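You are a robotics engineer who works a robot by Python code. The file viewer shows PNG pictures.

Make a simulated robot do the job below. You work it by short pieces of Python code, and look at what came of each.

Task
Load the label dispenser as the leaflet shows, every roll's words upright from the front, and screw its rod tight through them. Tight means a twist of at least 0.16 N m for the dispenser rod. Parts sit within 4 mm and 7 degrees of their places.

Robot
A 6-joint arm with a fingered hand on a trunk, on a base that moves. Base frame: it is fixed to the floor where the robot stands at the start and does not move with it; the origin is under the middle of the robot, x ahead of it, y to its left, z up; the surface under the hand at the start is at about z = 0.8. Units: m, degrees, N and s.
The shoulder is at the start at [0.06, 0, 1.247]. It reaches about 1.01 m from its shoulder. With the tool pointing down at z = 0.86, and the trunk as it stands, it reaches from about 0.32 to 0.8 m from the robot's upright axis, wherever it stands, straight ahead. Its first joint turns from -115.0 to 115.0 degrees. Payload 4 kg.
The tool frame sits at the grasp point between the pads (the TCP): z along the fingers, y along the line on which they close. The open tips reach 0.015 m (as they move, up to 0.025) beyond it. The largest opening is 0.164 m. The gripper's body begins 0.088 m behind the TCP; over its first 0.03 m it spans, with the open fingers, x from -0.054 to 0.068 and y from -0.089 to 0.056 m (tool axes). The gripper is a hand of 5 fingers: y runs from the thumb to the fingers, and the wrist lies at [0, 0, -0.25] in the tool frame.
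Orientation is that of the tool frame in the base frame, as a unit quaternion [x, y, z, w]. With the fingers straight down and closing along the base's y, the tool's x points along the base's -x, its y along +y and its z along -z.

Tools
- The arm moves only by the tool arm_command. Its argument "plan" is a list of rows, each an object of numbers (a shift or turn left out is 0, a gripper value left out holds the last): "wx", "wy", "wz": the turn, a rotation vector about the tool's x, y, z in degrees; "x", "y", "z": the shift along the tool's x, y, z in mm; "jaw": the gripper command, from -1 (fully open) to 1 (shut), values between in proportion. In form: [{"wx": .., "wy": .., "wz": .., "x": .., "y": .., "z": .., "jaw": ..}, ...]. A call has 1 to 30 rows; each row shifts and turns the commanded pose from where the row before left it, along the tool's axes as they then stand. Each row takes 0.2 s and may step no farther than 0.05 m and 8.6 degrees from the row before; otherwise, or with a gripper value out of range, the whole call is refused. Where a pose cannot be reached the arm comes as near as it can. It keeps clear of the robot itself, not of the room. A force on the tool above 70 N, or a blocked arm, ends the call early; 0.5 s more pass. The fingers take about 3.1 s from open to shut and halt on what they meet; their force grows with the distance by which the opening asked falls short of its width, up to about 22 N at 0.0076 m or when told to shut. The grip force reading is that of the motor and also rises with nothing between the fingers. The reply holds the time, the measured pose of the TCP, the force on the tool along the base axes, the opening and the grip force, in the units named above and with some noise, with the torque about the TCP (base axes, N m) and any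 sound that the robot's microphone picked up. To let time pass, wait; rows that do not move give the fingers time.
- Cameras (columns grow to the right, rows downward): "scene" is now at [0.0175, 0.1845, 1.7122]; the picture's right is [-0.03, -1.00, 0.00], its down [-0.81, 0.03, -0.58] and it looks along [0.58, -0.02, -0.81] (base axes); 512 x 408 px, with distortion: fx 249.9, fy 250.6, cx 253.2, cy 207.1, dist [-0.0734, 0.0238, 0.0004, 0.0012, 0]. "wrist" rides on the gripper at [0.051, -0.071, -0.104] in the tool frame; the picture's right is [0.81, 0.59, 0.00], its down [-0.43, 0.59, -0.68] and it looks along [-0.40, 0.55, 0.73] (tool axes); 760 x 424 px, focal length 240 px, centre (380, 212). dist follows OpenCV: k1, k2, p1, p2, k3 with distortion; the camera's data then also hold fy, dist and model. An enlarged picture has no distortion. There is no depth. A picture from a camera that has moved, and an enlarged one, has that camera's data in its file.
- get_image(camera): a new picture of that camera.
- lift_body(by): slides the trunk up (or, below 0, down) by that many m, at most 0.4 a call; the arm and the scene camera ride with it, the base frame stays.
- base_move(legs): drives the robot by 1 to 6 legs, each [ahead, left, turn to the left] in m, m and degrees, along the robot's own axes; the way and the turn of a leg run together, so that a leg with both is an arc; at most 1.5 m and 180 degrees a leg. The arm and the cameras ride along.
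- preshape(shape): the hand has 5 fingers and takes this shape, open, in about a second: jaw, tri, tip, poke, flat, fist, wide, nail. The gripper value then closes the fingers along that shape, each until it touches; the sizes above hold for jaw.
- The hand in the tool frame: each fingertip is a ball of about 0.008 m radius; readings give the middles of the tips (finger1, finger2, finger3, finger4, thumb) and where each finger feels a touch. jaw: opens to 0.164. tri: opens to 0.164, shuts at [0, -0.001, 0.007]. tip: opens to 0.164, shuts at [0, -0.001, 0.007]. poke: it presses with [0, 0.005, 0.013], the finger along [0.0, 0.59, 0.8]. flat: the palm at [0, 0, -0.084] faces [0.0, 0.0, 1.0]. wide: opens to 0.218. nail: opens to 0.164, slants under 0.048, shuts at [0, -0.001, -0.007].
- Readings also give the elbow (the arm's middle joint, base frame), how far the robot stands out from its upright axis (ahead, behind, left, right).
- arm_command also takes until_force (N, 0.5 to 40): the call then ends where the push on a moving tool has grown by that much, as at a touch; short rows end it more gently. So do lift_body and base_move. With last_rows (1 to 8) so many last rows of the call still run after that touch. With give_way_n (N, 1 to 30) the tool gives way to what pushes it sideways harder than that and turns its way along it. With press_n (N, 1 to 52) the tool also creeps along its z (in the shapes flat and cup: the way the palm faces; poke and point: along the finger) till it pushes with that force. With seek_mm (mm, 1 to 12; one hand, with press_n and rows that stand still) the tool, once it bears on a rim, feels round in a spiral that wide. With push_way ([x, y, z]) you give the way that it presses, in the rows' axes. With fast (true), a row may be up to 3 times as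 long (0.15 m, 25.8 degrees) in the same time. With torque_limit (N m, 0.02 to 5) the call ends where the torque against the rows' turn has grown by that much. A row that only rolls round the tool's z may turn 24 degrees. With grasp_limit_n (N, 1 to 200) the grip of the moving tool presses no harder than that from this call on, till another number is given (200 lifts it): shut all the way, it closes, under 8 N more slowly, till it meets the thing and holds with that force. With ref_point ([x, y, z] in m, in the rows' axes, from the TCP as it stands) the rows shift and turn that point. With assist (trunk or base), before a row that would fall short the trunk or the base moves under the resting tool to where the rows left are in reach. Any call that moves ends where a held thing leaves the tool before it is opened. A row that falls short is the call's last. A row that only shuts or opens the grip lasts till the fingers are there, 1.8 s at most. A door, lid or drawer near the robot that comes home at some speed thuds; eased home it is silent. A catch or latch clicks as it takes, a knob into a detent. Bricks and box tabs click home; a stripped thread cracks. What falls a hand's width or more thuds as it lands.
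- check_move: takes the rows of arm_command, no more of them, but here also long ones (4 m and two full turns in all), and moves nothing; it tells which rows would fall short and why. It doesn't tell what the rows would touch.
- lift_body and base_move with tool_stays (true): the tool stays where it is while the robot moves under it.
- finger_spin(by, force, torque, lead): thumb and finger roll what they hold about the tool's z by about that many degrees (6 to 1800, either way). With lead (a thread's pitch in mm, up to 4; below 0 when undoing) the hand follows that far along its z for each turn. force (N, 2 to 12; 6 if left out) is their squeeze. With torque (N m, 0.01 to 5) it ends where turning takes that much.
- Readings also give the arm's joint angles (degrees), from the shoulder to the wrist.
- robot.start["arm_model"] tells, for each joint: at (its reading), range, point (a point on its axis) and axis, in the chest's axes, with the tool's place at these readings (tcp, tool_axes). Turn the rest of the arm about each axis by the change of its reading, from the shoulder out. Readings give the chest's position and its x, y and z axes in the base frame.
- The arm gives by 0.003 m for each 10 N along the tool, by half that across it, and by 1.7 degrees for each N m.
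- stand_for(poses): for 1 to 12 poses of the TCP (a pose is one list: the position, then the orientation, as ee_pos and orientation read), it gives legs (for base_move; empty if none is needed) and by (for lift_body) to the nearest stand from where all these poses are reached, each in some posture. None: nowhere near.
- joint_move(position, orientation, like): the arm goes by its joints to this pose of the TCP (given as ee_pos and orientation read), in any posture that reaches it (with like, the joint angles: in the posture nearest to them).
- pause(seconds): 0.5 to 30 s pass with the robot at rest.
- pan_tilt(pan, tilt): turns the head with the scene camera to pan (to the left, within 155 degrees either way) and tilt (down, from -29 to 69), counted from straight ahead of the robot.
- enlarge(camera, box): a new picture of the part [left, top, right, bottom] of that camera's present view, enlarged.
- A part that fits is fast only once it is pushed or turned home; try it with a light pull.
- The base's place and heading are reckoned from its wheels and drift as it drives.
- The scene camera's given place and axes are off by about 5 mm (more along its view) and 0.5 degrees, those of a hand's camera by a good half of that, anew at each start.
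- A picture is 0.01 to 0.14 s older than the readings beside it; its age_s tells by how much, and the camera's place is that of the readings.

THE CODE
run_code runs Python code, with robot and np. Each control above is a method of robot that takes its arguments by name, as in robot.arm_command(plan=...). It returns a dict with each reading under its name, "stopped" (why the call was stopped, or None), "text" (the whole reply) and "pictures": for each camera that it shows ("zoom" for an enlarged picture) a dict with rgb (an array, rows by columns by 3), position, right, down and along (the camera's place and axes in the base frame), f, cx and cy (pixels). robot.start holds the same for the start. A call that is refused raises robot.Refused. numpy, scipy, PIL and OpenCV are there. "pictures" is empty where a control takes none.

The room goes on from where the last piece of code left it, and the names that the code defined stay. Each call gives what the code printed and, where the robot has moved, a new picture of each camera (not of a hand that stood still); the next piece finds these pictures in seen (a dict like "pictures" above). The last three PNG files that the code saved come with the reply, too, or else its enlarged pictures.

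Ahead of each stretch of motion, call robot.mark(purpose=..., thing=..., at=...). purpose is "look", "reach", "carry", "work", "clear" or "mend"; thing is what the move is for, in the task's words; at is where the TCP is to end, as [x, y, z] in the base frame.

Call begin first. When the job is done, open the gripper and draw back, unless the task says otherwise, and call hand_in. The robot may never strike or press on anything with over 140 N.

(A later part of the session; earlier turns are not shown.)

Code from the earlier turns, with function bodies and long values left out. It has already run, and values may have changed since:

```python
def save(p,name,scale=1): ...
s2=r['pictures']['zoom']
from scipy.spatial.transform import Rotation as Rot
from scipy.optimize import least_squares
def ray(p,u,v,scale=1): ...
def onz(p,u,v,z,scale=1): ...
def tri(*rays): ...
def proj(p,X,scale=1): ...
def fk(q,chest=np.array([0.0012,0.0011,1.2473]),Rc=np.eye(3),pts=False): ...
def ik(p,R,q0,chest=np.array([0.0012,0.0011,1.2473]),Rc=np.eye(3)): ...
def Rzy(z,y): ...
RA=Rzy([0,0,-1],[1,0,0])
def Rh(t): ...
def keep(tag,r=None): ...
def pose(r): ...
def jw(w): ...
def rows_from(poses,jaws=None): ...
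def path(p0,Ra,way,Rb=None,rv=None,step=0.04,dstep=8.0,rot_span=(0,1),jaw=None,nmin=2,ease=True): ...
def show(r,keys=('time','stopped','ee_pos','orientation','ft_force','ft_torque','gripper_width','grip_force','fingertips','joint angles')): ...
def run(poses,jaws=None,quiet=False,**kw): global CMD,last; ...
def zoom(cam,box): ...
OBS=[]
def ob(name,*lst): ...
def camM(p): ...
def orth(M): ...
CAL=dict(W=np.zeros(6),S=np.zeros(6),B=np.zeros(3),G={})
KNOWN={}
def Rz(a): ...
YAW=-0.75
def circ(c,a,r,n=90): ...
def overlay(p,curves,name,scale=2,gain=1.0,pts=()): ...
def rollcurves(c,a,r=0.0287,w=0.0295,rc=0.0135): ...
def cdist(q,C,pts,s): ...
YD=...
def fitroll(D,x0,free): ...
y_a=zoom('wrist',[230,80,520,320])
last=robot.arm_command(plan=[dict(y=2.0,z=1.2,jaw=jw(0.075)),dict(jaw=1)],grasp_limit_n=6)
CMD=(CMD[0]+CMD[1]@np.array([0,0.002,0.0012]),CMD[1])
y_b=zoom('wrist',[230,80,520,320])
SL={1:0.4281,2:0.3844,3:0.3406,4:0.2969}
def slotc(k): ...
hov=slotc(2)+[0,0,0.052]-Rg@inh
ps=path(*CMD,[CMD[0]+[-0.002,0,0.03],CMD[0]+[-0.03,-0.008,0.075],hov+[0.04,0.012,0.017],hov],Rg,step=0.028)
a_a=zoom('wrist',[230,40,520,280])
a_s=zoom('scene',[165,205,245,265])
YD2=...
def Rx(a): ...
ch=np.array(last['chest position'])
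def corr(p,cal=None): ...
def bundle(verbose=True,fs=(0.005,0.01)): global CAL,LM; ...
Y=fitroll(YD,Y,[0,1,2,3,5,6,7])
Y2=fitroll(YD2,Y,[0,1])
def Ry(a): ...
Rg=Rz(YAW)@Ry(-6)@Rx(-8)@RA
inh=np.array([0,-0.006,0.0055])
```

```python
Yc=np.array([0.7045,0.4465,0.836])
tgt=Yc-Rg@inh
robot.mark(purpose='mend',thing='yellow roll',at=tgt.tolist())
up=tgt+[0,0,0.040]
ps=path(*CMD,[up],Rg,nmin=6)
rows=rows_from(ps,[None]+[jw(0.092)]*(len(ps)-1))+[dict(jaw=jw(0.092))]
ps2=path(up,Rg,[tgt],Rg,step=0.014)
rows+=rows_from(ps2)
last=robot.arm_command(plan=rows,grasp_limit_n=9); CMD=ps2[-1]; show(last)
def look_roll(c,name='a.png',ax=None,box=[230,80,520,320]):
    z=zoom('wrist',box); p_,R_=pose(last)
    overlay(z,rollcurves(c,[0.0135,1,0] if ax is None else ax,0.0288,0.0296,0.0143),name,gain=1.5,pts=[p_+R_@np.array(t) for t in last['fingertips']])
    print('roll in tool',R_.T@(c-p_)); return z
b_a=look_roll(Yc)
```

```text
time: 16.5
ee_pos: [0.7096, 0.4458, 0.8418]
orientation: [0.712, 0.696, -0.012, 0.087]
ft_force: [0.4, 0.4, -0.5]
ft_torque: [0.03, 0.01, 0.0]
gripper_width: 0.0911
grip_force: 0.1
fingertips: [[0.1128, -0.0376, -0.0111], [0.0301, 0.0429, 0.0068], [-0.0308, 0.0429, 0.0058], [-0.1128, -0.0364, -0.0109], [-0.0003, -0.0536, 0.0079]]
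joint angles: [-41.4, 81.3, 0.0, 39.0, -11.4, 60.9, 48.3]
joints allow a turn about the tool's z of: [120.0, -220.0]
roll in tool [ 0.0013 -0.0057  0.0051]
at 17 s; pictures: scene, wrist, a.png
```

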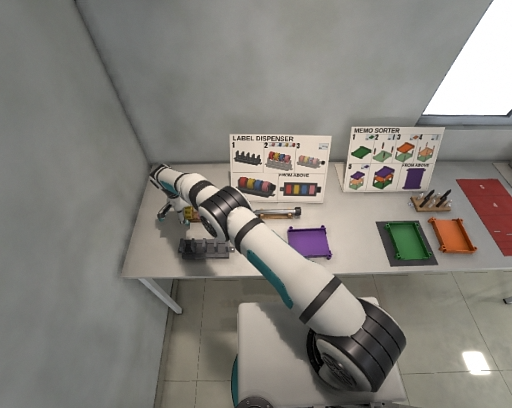

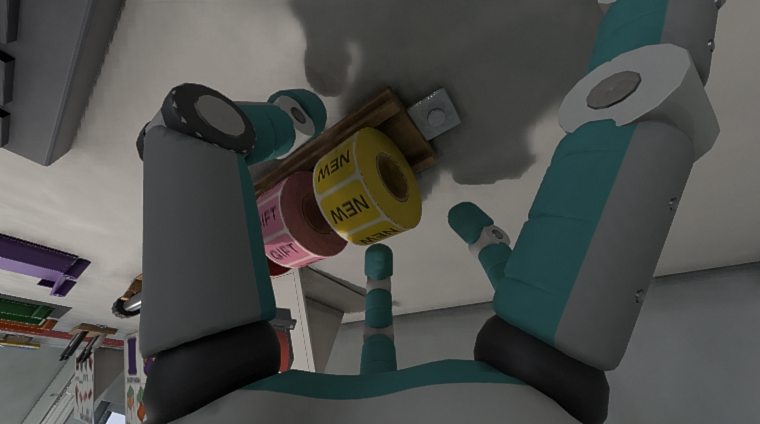

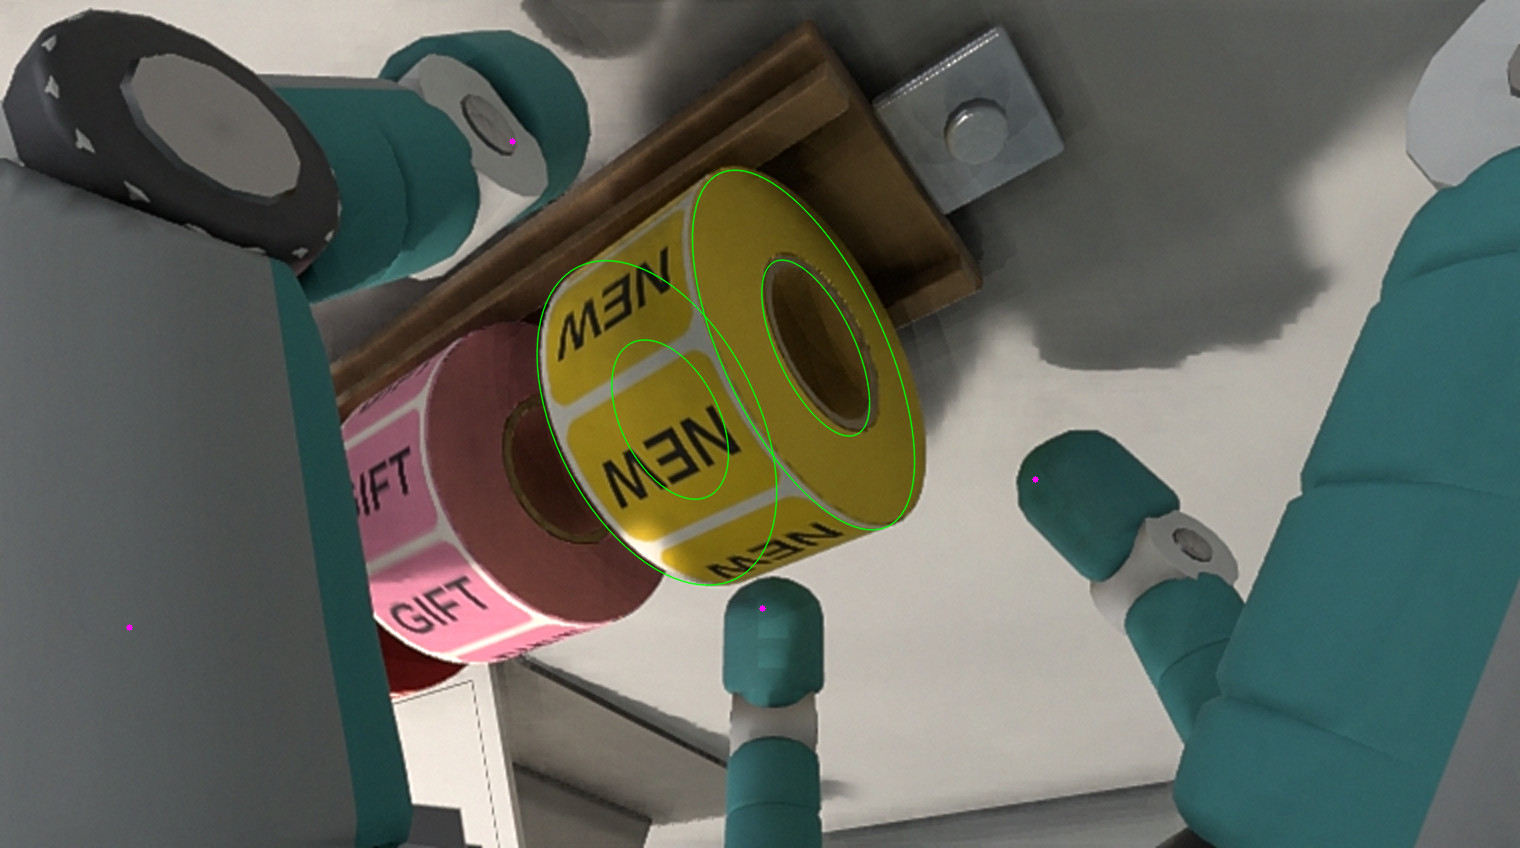

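```python
def nudge(d_tool,**row):
    global CMD
    d=np.array(d_tool,float);CMD=(CMD[0]+CMD[1]@d/1000,CMD[1]);return dict(x=d[0],y=d[1],z=d[2],**row)
robot.mark(purpose='mend',thing='yellow roll',at=tgt.tolist())
last=robot.arm_command(plan=[nudge([1,0,0],jaw=jw(0.076)),dict(jaw=1)],grasp_limit_n=7); show(last)
b_b=look_roll(Yc)
```

```text
time: 18.8
ee_pos: [0.7098, 0.4472, 0.8414]
orientation: [0.712, 0.696, -0.012, 0.087]
ft_force: [0.0, -0.1, -1.0]
ft_torque: [-0.02, 0.0, -0.01]
gripper_width: 0.0574
grip_force: 7.3
fingertips: [[0.1102, -0.0361, -0.0075], [0.0195, 0.0266, 0.0063], [-0.0197, 0.0277, 0.0069], [-0.1125, -0.0358, -0.0101], [0.0002, -0.0397, 0.0067]]
touch: [-, [0.015, 0.0229, 0.0072], [-0.015, 0.0238, 0.0072], -, [0.0002, -0.0346, 0.0065]]
joint angles: [-41.5, 81.6, 0.0, 38.4, -11.4, 61.1, 48.4]
joints allow a turn about the tool's z of: [120.0, -220.0]
roll in tool [-0.0001 -0.0058  0.0049]
at 19 s; pictures: scene, wrist, a.png
```

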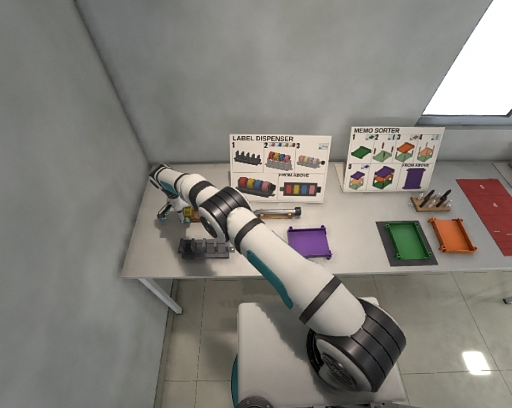

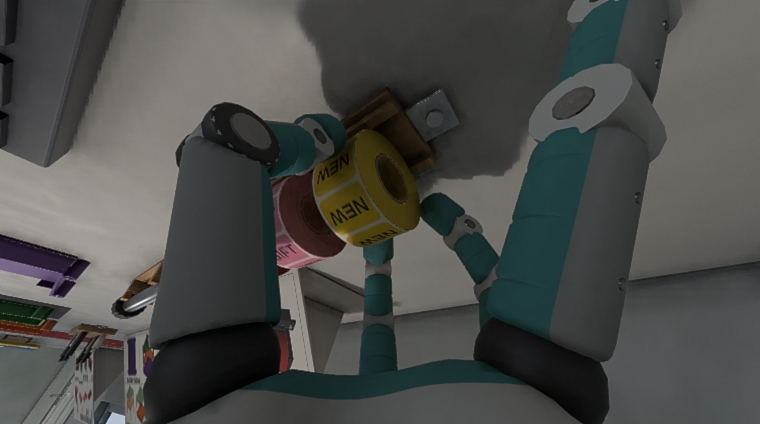

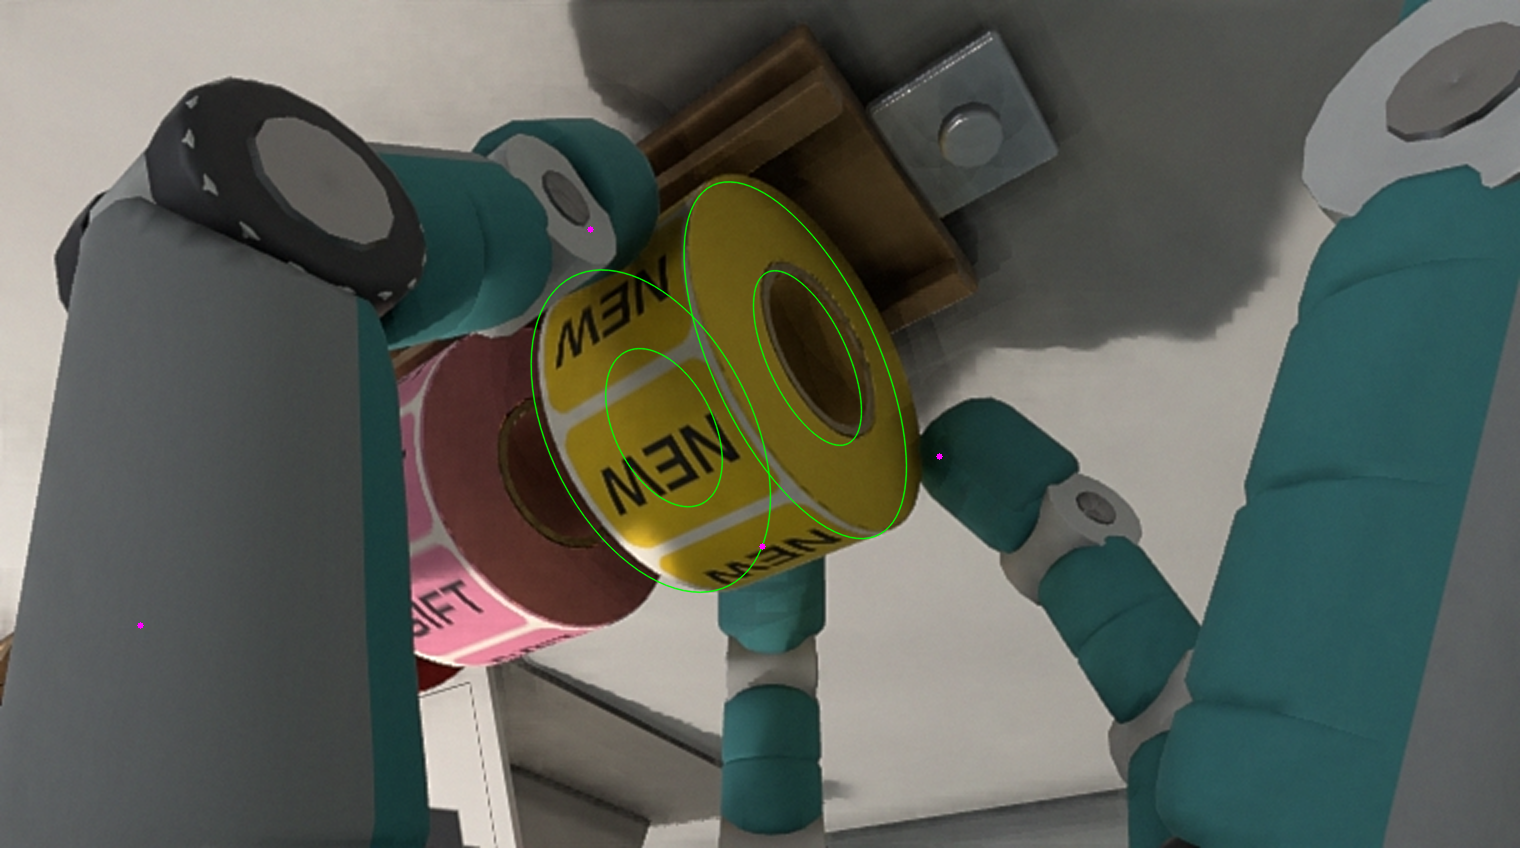

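```python
SL={1:0.4310,2:0.3868,3:0.3427,4:0.2985}
def slotc(k): return np.array([0.5411+0.0145*(SL[k]-0.271),SL[k],0.8525])
robot.mark(purpose='carry',thing='yellow roll',at=(slotc(2)-Rg@inh).tolist())
ps=path(*CMD,[CMD[0]+[0,0,0.022]],CMD[1],step=0.008)
run(ps)
p_,R_=pose(last)
b_c=look_roll(p_+R_@np.array([0,-0.0058,0.0049]))
```

```text
time: 19.9
ee_pos: [0.7105, 0.4483, 0.8633]
orientation: [0.712, 0.696, -0.012, 0.087]
ft_force: [0.1, 0.4, -0.5]
ft_torque: [0.02, 0.0, 0.02]
gripper_width: 0.0577
grip_force: 6.8
fingertips: [[0.098, -0.0316, -0.0004], [0.0195, 0.0266, 0.0063], [-0.0202, 0.0268, 0.006], [-0.1001, -0.0326, 0.0], [-0.0004, -0.0396, 0.0058]]
touch: [-, [0.0153, 0.0235, 0.0074], [-0.0153, 0.0251, 0.0059], -, [0.0001, -0.033, 0.0062]]
joint angles: [-41.5, 78.3, 0.0, 41.4, -11.3, 61.4, 48.3]
joints allow a turn about the tool's z of: [120.0, -220.0]
roll in tool [-0.     -0.0058  0.0049]
at 20 s; pictures: scene, wrist, a.png
```

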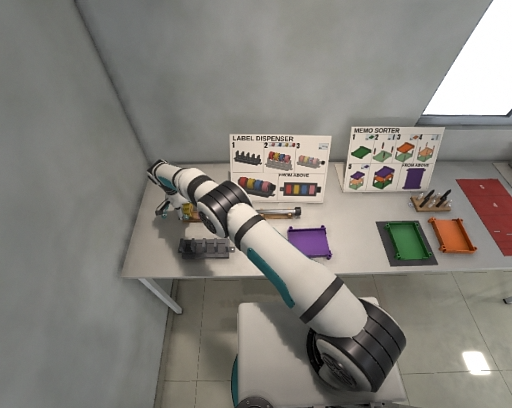

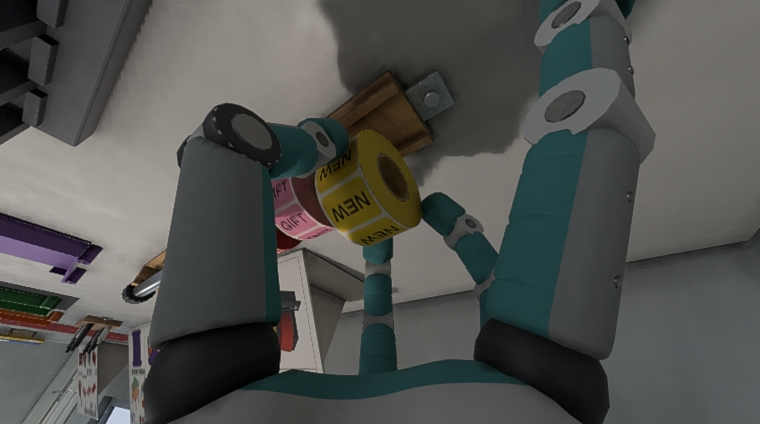

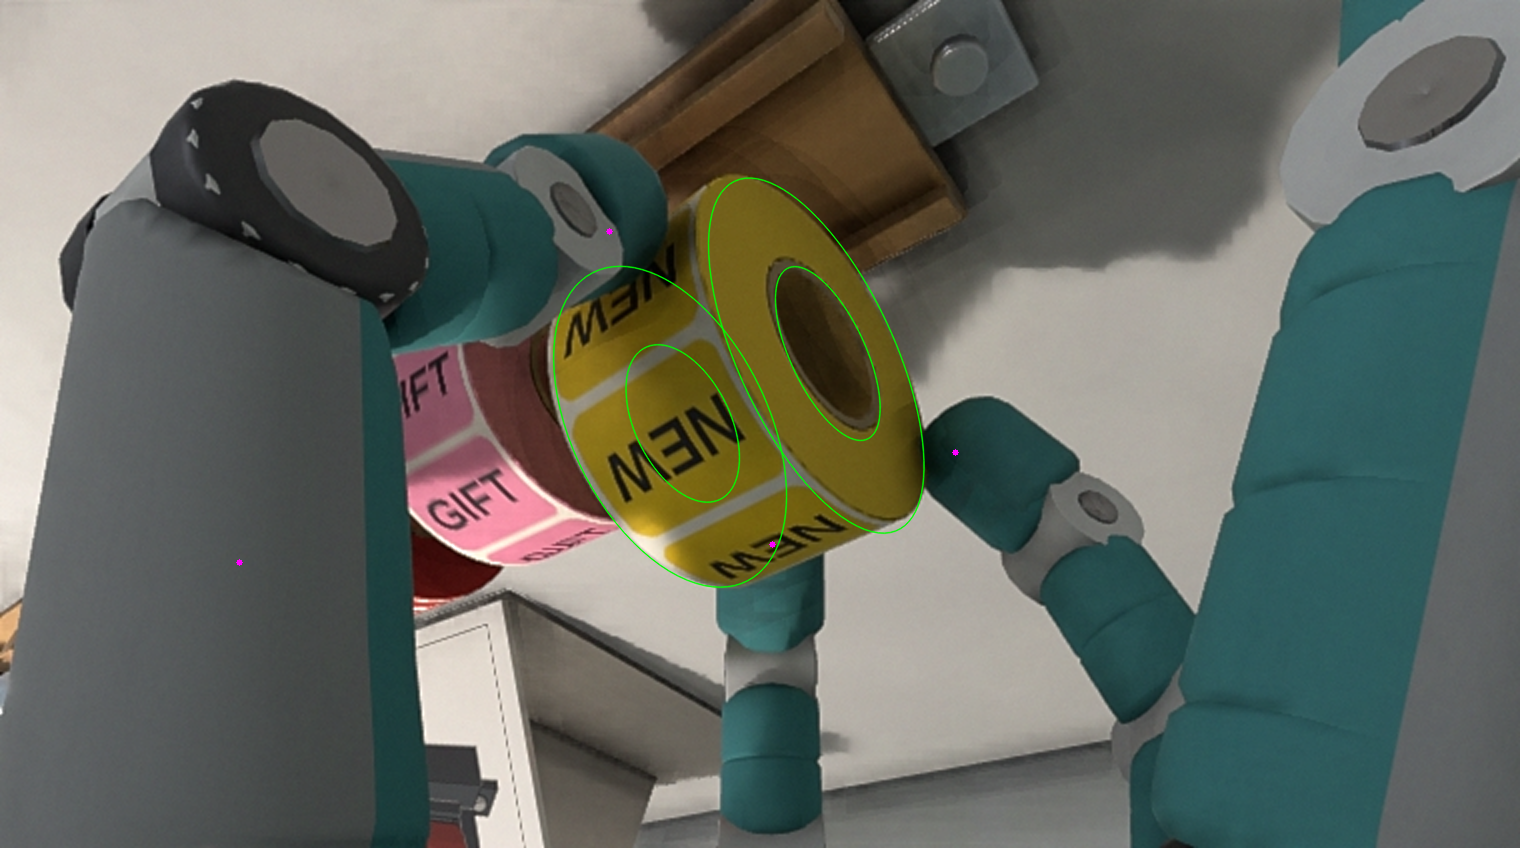

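```python
inh=np.array([0,-0.0058,0.0062])
hov=slotc(2)+[0,0,0.052]-Rg@inh
robot.mark(purpose='carry',thing='yellow roll',at=(slotc(2)-Rg@inh).tolist())
ps=path(*CMD,[CMD[0]+[-0.022,-0.004,0.042],hov+[0.05,0.014,0.012],hov],Rg,step=0.026)
run(ps)
def bright(p,name,g=1.7,s=2): save(np.clip(p['rgb']*g,0,255).astype(np.uint8),name,s)
c_a=zoom('wrist',[240,60,510,280]); c_a['g']='W7'; bright(c_a,'a.png')
c_s=zoom('scene',[165,205,245,265]); c_s['g']='S7'; bright(c_s,'b.png',1.3,2.5)
```

```text
time: 22.4
ee_pos: [0.548, 0.3877, 0.9111]
orientation: [0.712, 0.696, -0.01, 0.086]
ft_force: [0.5, -0.5, -1.2]
ft_torque: [0.0, 0.07, -0.01]
gripper_width: 0.0577
grip_force: 6.9
fingertips: [[0.0891, -0.0289, 0.0054], [0.0195, 0.0266, 0.0063], [-0.0199, 0.0287, 0.0069], [-0.1001, -0.0326, 0.0], [-0.0004, -0.0396, 0.0058]]
touch: [-, [0.0156, 0.0243, 0.0068], [-0.0146, 0.0254, 0.0073], -, [0.0, -0.0324, 0.0058]]
joint angles: [-47.8, 47.8, 0.0, 94.4, -15.2, 40.5, 60.9]
joints allow a turn about the tool's z of: [110.0, -230.0]
at 22 s; pictures: scene, wrist, a.png, b.png
```

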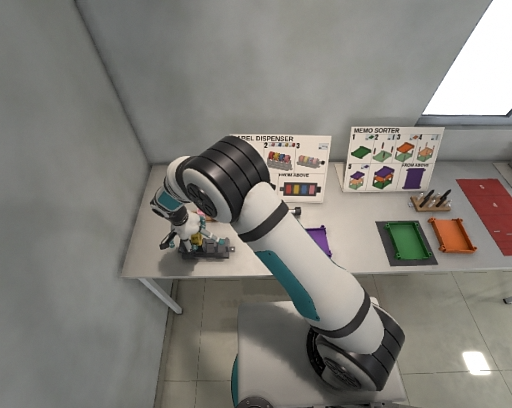

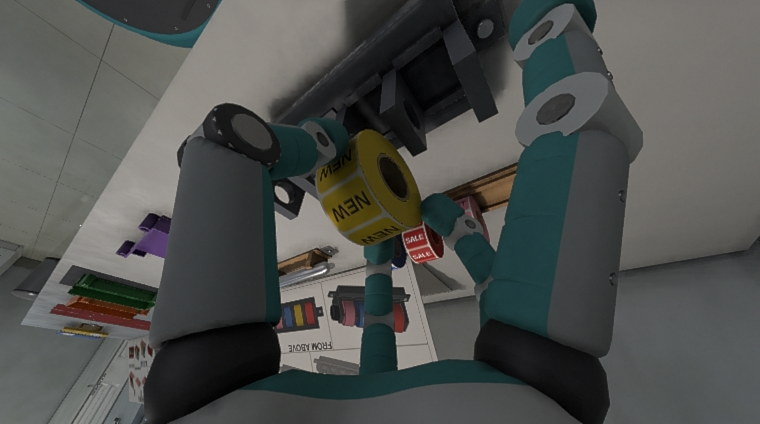

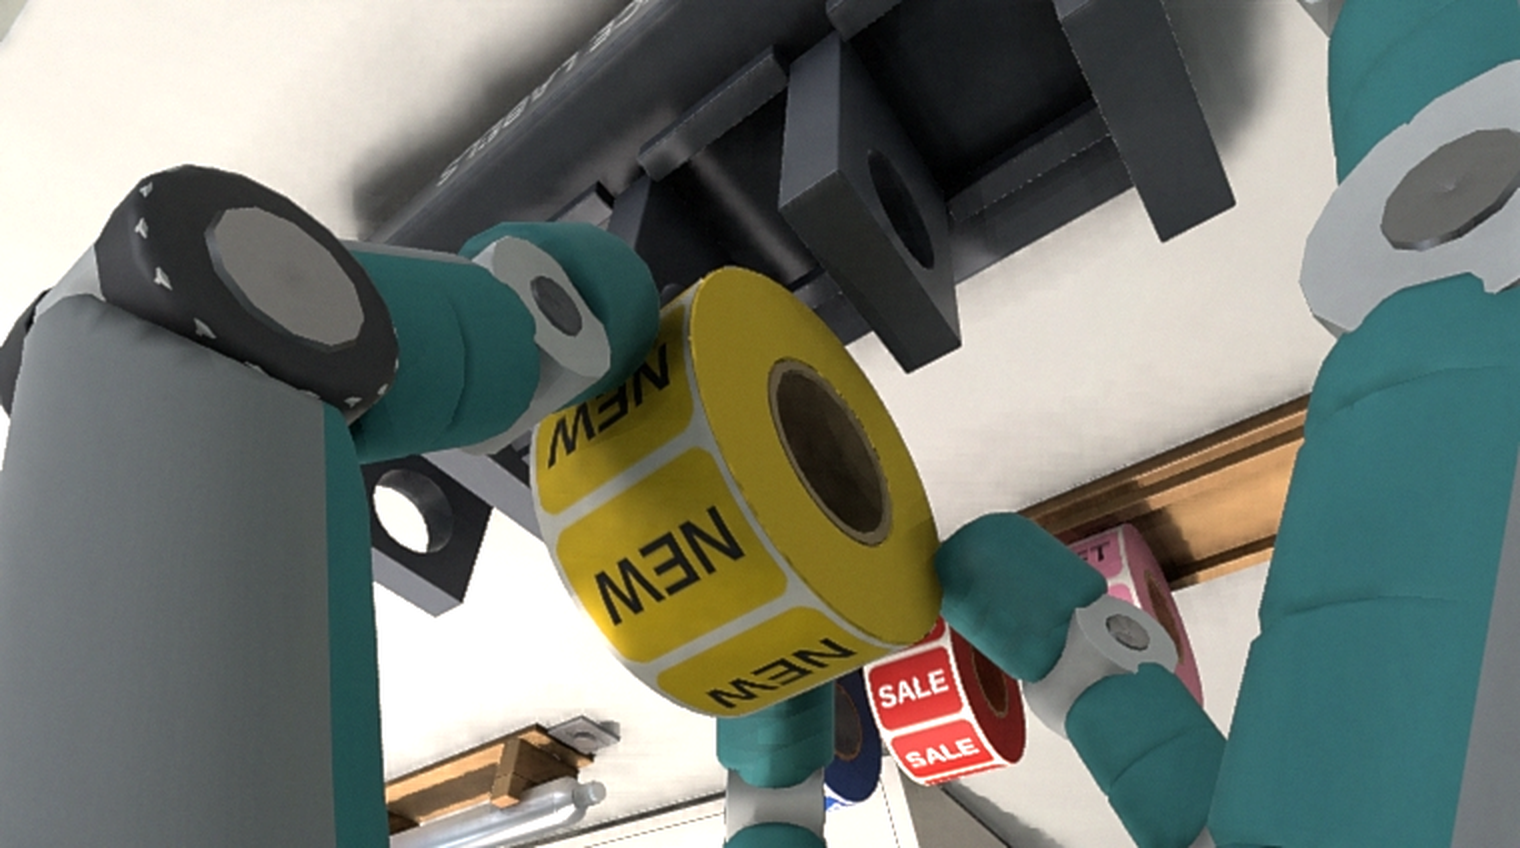

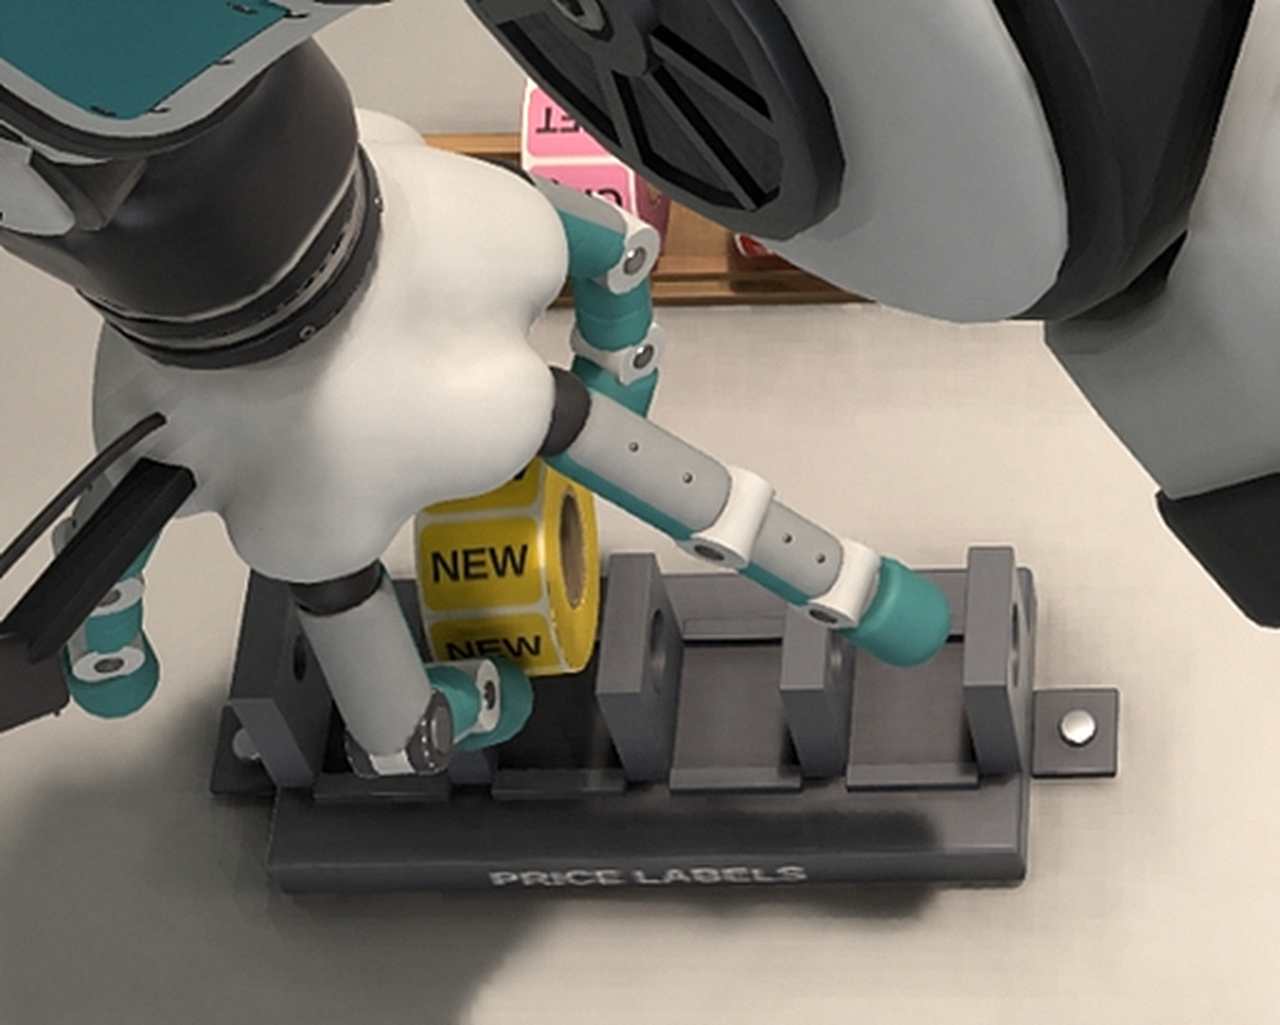

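```python
ob('w1fl',(c_a,1235,203,2)); ob('w5fl',(c_a,462,602,2),(c_s,968,548,2.5)); ob('w5fr',(c_a,438,615,2),(c_s,1013,547,2.5)); ob('rbL',(c_a,582,734,2)); ob('dbR',(c_s,1077,726,2.5))
ob('w1fr',(c_a,1163,241,2),(s2,191,335,2.5),(t_b,201,336,2.5),(a_s,296,562,2.5))
ob('w2fl',(c_a,960,346,2),(s2,341,333,2.5),(t_b,358,333,2.5),(a_s,431,560,2.5))
ob('w2fr',(c_a,907,372,2),(s2,387,332,2.5),(t_b,406,332,2.5),(a_s,472,559,2.5))
ob('w2nl',(c_a,837,171,2),(s2,322,477,2.5),(t_b,338,492,2.5),(a_s,413,697,2.5))
ob('w2nr',(c_a,779,208,2),(s2,369,476,2.5),(t_b,387,491,2.5),(a_s,458,696,2.5))
for p_,g in [(b_a,'W8')]: p_['g']=g
ob('tbL',(b_a,977,133,2)); ob('ttLf',(b_a,1064,151,2)); ob('ttLn',(b_a,1001,29,2))
bundle()
D=[(c_a,2,0,[(725,266),(697,300),(694,360),(715,440),(760,525),(810,590),(870,637),(915,640),(935,520),(900,435),(845,345),(790,293)]),
   (c_a,2,1,[(535,430),(530,480),(545,540),(580,610),(630,670),(690,708)]),(c_a,2,2,[(785,359),(768,400),(800,480),(875,545),(892,505),(850,415)])]
p_,R_=pose(last)
H=fitroll(D,np.r_[p_+R_@inh,0.013,0,0.0288,0.0296,0.0143],[0,1,2,3,4,7]);print(H,R_.T@(H[:3]-p_),np.degrees(H[3:5]))
overlay(c_a,rollcurves(H[:3],[H[3],1,H[4]],*H[5:]),'a.png',gain=1.5,pts=[LM[n] for n in LM if n[0]=='w']);
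```

```text
cost 86.3694014531232 W [ 1.0867 -3.2682  0.7011] [0.0182 0.1693 0.1458] sd [1.0621 1.6375 1.4988]
S [-5.0252 -3.7195 -8.7017] [-0.2126  0.1438  0.5478]
B [-0.8993  0.035   0.0558] {'W': np.float64(0.0019066658636090893), 'S': np.float64(-0.012386532825237143)} [2.7591 6.7101]
blueR [0.7012 0.2631 0.8335] sd [0.8 0.8 1.9] max (0.4, 'W1')
dbR [0.5407 0.2607 0.8027] sd [1.  0.9 1.9] max (1.0, 'W0')
h5 [0.5406 0.2727 0.8502] sd [1.  1.  1.9] max (0.3, 'W0')
leaf [0.783  0.2665 0.8021] sd [0.7 0.7 1.8] max (0.6, 'W1')
rbL [0.6999 0.158  0.8011] sd [0.8 0.9 2. ] max (0.9, 'S0')
rodtip [0.7013 0.173  0.8288] sd [0.7 0.8 1.9] max (0.5, 'S0')
rtLn [0.6886 0.1684 0.7989] sd [0.7 0.8 1.9] max (0.5, 'S0')
tbL [0.7047 0.4908 0.8046] sd [1.2 1.  1.9] max (0.5, 'W2')
tbR [0.701  0.2352 0.8019] sd [0.7 0.7 1.9] max (0.6, 'S2')
ttLf [0.7163 0.5001 0.8031] sd [1.2 1.  2. ] max (0.6, 'S6')
ttLn [0.6935 0.5005 0.8019] sd [1.2 1.  2. ] max (0.3, 'S0')
ttRf [0.7125 0.2259 0.8001] sd [0.7 0.7 1.9] max (1.0, 'S0')
ttRn [0.6894 0.2262 0.8   ] sd [0.7 0.8 1.9] max (0.8, 'S0')
w1fl [0.5628 0.4601 0.8659] sd [1.3 1.1 1.9] max (0.3, 'S0')
w1fr [0.5631 0.4497 0.8656] sd [1.3 1.  2. ] max (0.4, 'S6')
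w2fl [0.5617 0.4157 0.8668] sd [1.2 1.  1.9] max (0.2, 'S6')
w2fr [0.5616 0.4055 0.8665] sd [1.2 1.  1.9] max (0.3, 'S1')
w2nl [0.5244 0.4162 0.8664] sd [1.2 1.1 1.9] max (0.2, 'S1')
w2nr [0.5243 0.4058 0.866 ] sd [1.2 1.  1.9] max (0.3, 'S6')
w5fl [0.5594 0.283  0.8664] sd [1.  0.9 1.8] max (0.8, 'W0')
w5fr [0.5594 0.2724 0.8659] sd [1.  0.9 1.8] max (0.7, 'W7')
w5nl [0.522  0.2836 0.8664] sd [1.1 1.  1.9] max (1.6, 'W0')
w5nr [0.5213 0.2726 0.867 ] sd [1.1 1.  1.9] max (1.2, 'W0')
yelR [0.7028 0.4324 0.8353] sd [1.4 1.  2.3] max (1.0, 'S2')
rms 0.19
[ 0.5429  0.3885  0.9015 -0.0282 -0.0336  0.0288  0.0296  0.0144] [ 0.0019 -0.0061  0.0088] [-1.6163 -1.9223]
at 22 s; pictures: a.png
```

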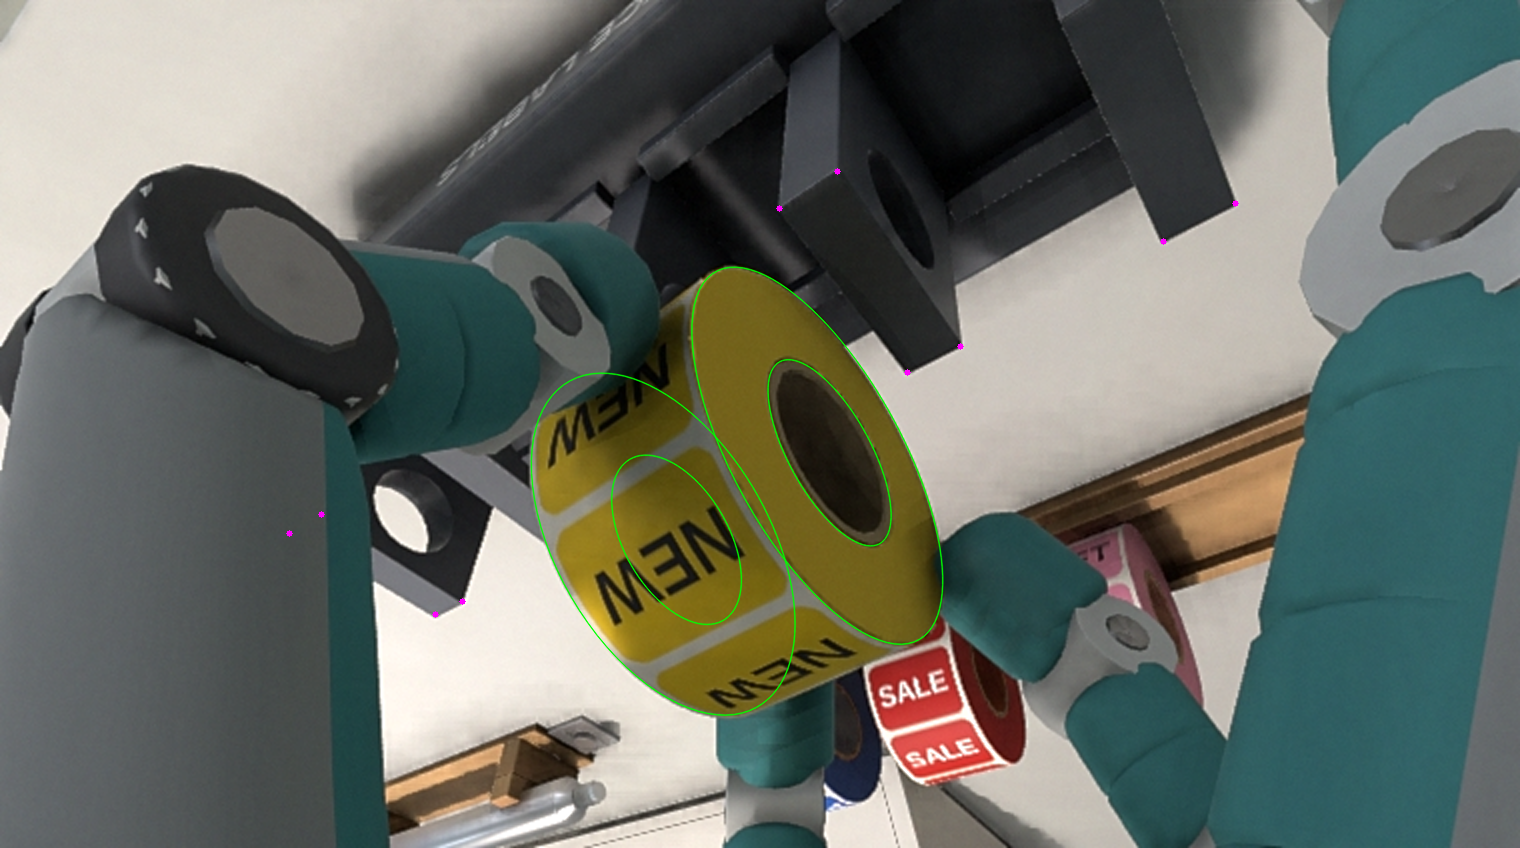

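```python
SL={1:0.4329,2:0.3887,3:0.3444,4:0.3002}
DAX=np.array([0.018,1,0]);DAX/=np.linalg.norm(DAX)
def slotc(k): return np.array([0.543+0.018*(SL[k]-0.41),SL[k],0.850])
def align(a,b):
    a=a/np.linalg.norm(a);b=b/np.linalg.norm(b);v=np.cross(a,b);s=np.linalg.norm(v)
    return Rot.from_rotvec(v/s*np.arctan2(s,a@b)).as_matrix() if s>1e-9 else np.eye(3)
def seat_path(H,k,dz=-0.002,dy=0):
    dR=align(np.array([H[3],1,H[4]]),DAX);c=H[:3];goal=slotc(k)+[0,dy,0]
    p1=np.r_[goal[:2],c[2]-0.004]+dR@(CMD[0]-c);R1=dR@CMD[1]
    p2=p1+[0,0,goal[2]+dz-(c[2]-0.004)]
    return path(*CMD,[p1],R1,nmin=2)+path(p1,R1,[p2],R1,step=0.005,ease=False)[1:]
ps=seat_path(H,2)
robot.mark(purpose='carry',thing='yellow roll',at=ps[-1][0].tolist())
run(ps,until_force=2.5)
print(ps[-1][0])
d_a=look_roll(slotc(2),ax=DAX,box=[240,60,510,280])
d_s=zoom('scene',[165,205,245,265]); bright(d_s,'b.png',1.3,2.5)
```

```text
time: 25.3
ee_pos: [0.5483, 0.3866, 0.8578]
orientation: [0.728, 0.681, -0.002, 0.074]
ft_force: [-0.2, -0.5, 0.2]
ft_torque: [-0.02, -0.01, -0.01]
gripper_width: 0.056
grip_force: 7.2
fingertips: [[0.0891, -0.0289, 0.0054], [0.0194, 0.0281, 0.0072], [-0.0199, 0.0287, 0.0069], [-0.1001, -0.0326, 0.0], [0.0001, -0.039, 0.0071]]
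touch: [-, [0.0165, 0.0239, 0.0071], [-0.015, 0.0255, 0.007], -, [0.0004, -0.033, 0.007]]
joint angles: [-47.2, 53.7, 0.0, 93.1, -14.9, 34.8, 63.4]
joints allow a turn about the tool's z of: [110.0, -230.0]
[0.5475 0.3872 0.8577]
roll in tool [ 0.0025 -0.0066  0.0069]
at 25 s; pictures: scene, wrist, a.png, b.png
```

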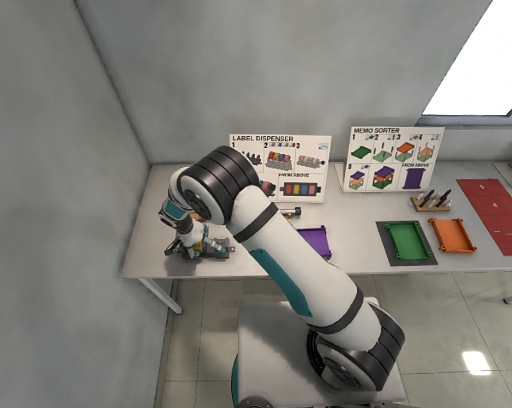

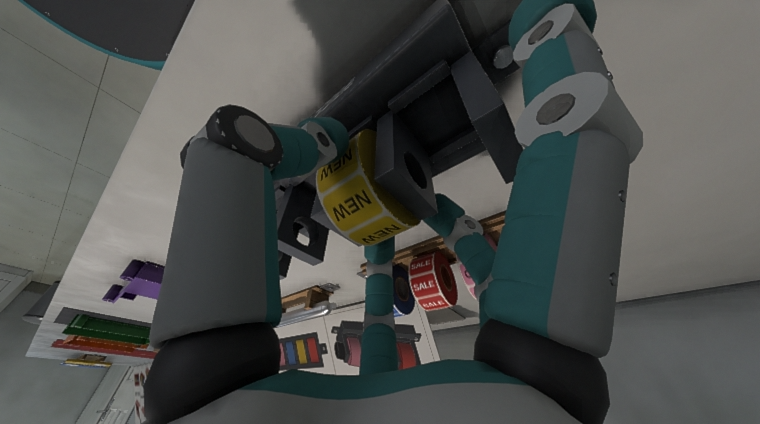

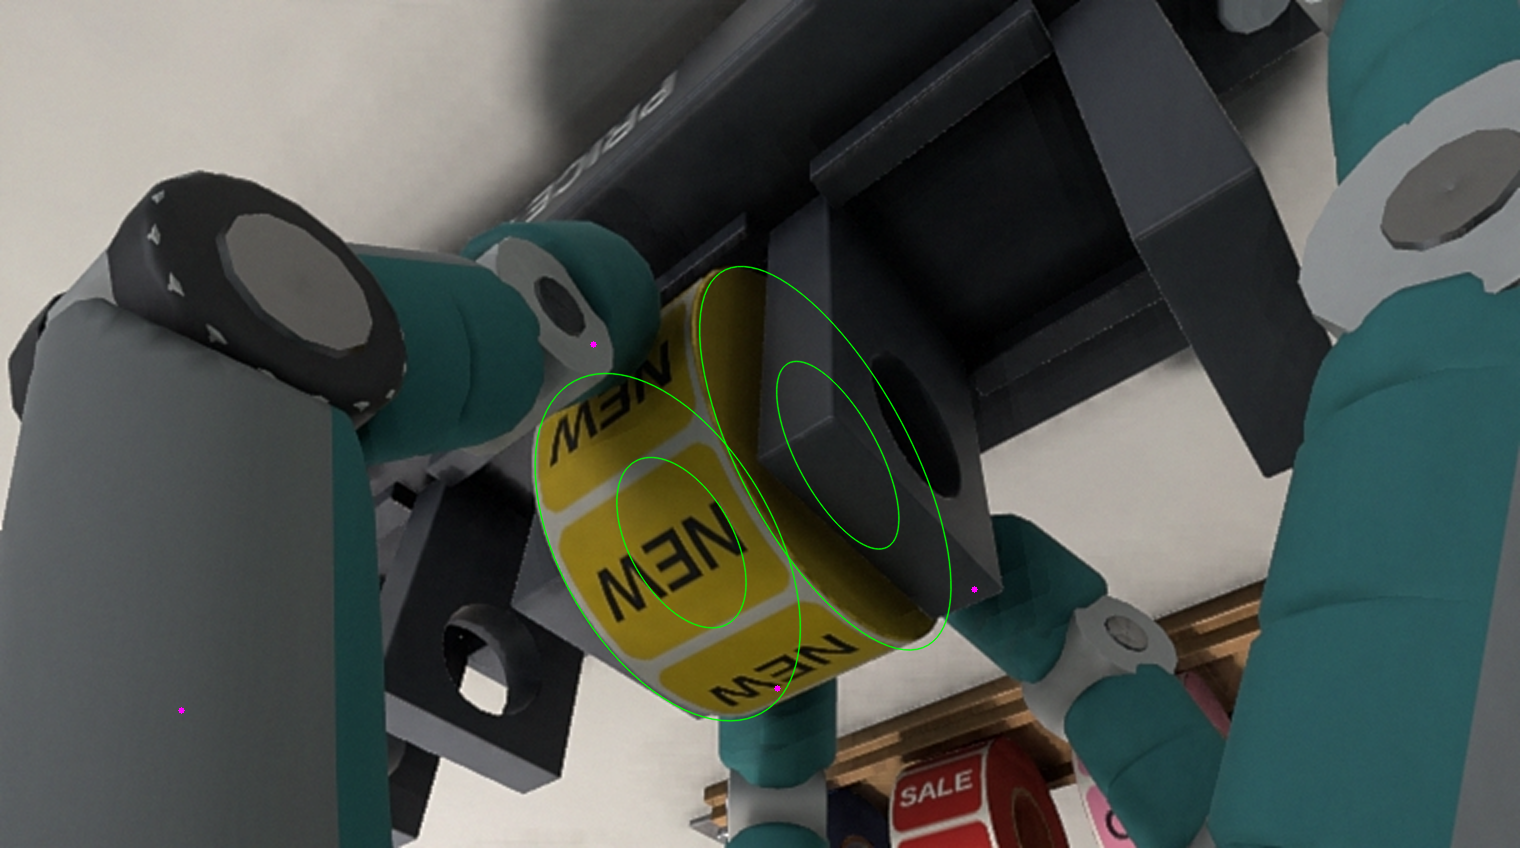

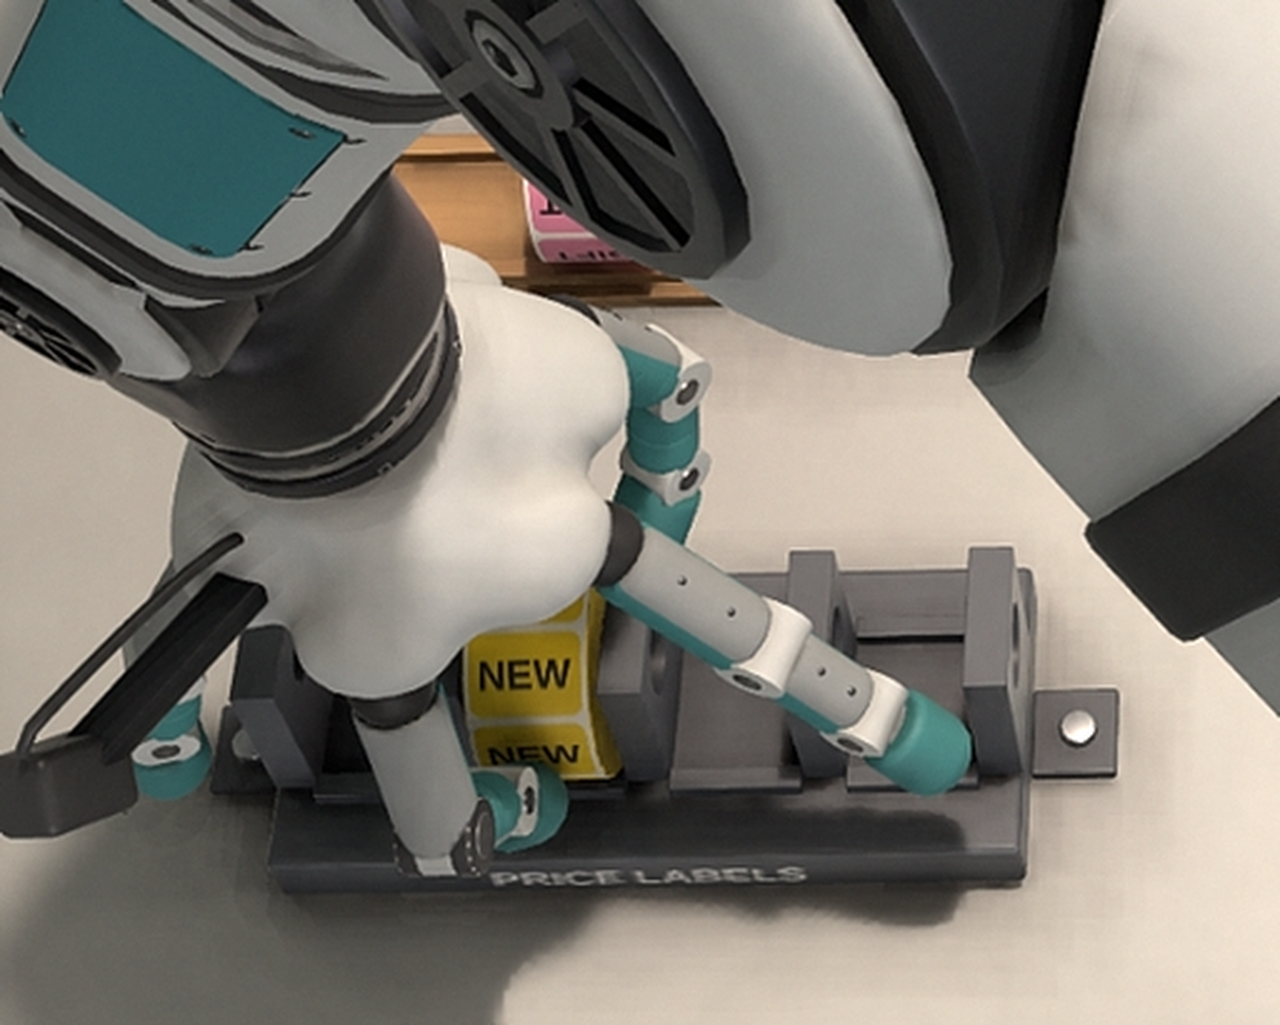

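```python
YAW=-1.0
Bc=np.array([0.7014,0.2779,0.8335])
RgB=Rz(YAW)@Ry(-4)@Rx(10)@RA
inh0=np.array([0,-0.0075,0.0055])
tgt=Bc-RgB@inh0
robot.mark(purpose='clear',thing='yellow roll',at=(CMD[0]+[0,0,0.05]).tolist())
ps=path(*CMD,[CMD[0]+[0,0,0.045]],CMD[1],step=0.018)
last=robot.arm_command(plan=[dict(jaw=jw(0.088))]+rows_from(ps));CMD=ps[-1];show(last)
e_a=look_roll(slotc(2),ax=DAX,box=[240,20,510,240]); e_a['g']='W9'
robot.mark(purpose='reach',thing='blue roll',at=tgt.tolist())
ps=path(*CMD,[CMD[0]+[0.025,-0.015,0.022],tgt+[-0.035,0.022,0.075],tgt+[0,0,0.055]],RgB,step=0.035)
run(ps,[None]+[jw(0.094)]*(len(ps)-1))
e_b=look_roll(Bc,'b.png',box=[230,40,520,280]); e_b['g']='W10'
e_s=zoom('scene',[165,205,245,265]); bright(e_s,'c.png',1.3,2.5)
```

```text
time: 27.8
ee_pos: [0.5481, 0.3865, 0.903]
orientation: [0.728, 0.681, -0.002, 0.073]
ft_force: [0.0, 0.2, 0.2]
ft_torque: [0.01, 0.01, -0.01]
gripper_width: 0.0885
grip_force: 0.0
fingertips: [[0.114, -0.0369, -0.0112], [0.0295, 0.0426, 0.0059], [-0.0299, 0.042, 0.0066], [-0.1074, -0.0346, -0.0074], [-0.0001, -0.0521, 0.006]]
joint angles: [-47.1, 48.1, 0.0, 95.4, -13.8, 38.0, 61.9]
joints allow a turn about the tool's z of: [110.0, -230.0]
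roll in tool [ 0.0072 -0.0111  0.0517]
time: 29.9
ee_pos: [0.7086, 0.2753, 0.8953]
orientation: [0.707, 0.701, 0.087, -0.038]
ft_force: [0.0, -0.6, -0.5]
ft_torque: [-0.03, 0.0, -0.01]
gripper_width: 0.0938
grip_force: 0.1
fingertips: [[0.114, -0.0369, -0.0112], [0.0317, 0.0446, 0.0059], [-0.0318, 0.0435, 0.0059], [-0.1074, -0.0346, -0.0074], [-0.0005, -0.055, 0.0057]]
joint angles: [-22.6, 53.2, 0.0, 86.9, 14.5, 33.1, 11.4]
joints allow a turn about the tool's z of: [160.0, -180.0]
roll in tool [-0.0083 -0.0114  0.0606]
at 30 s; pictures: scene, wrist, a.png, b.png, c.png
```

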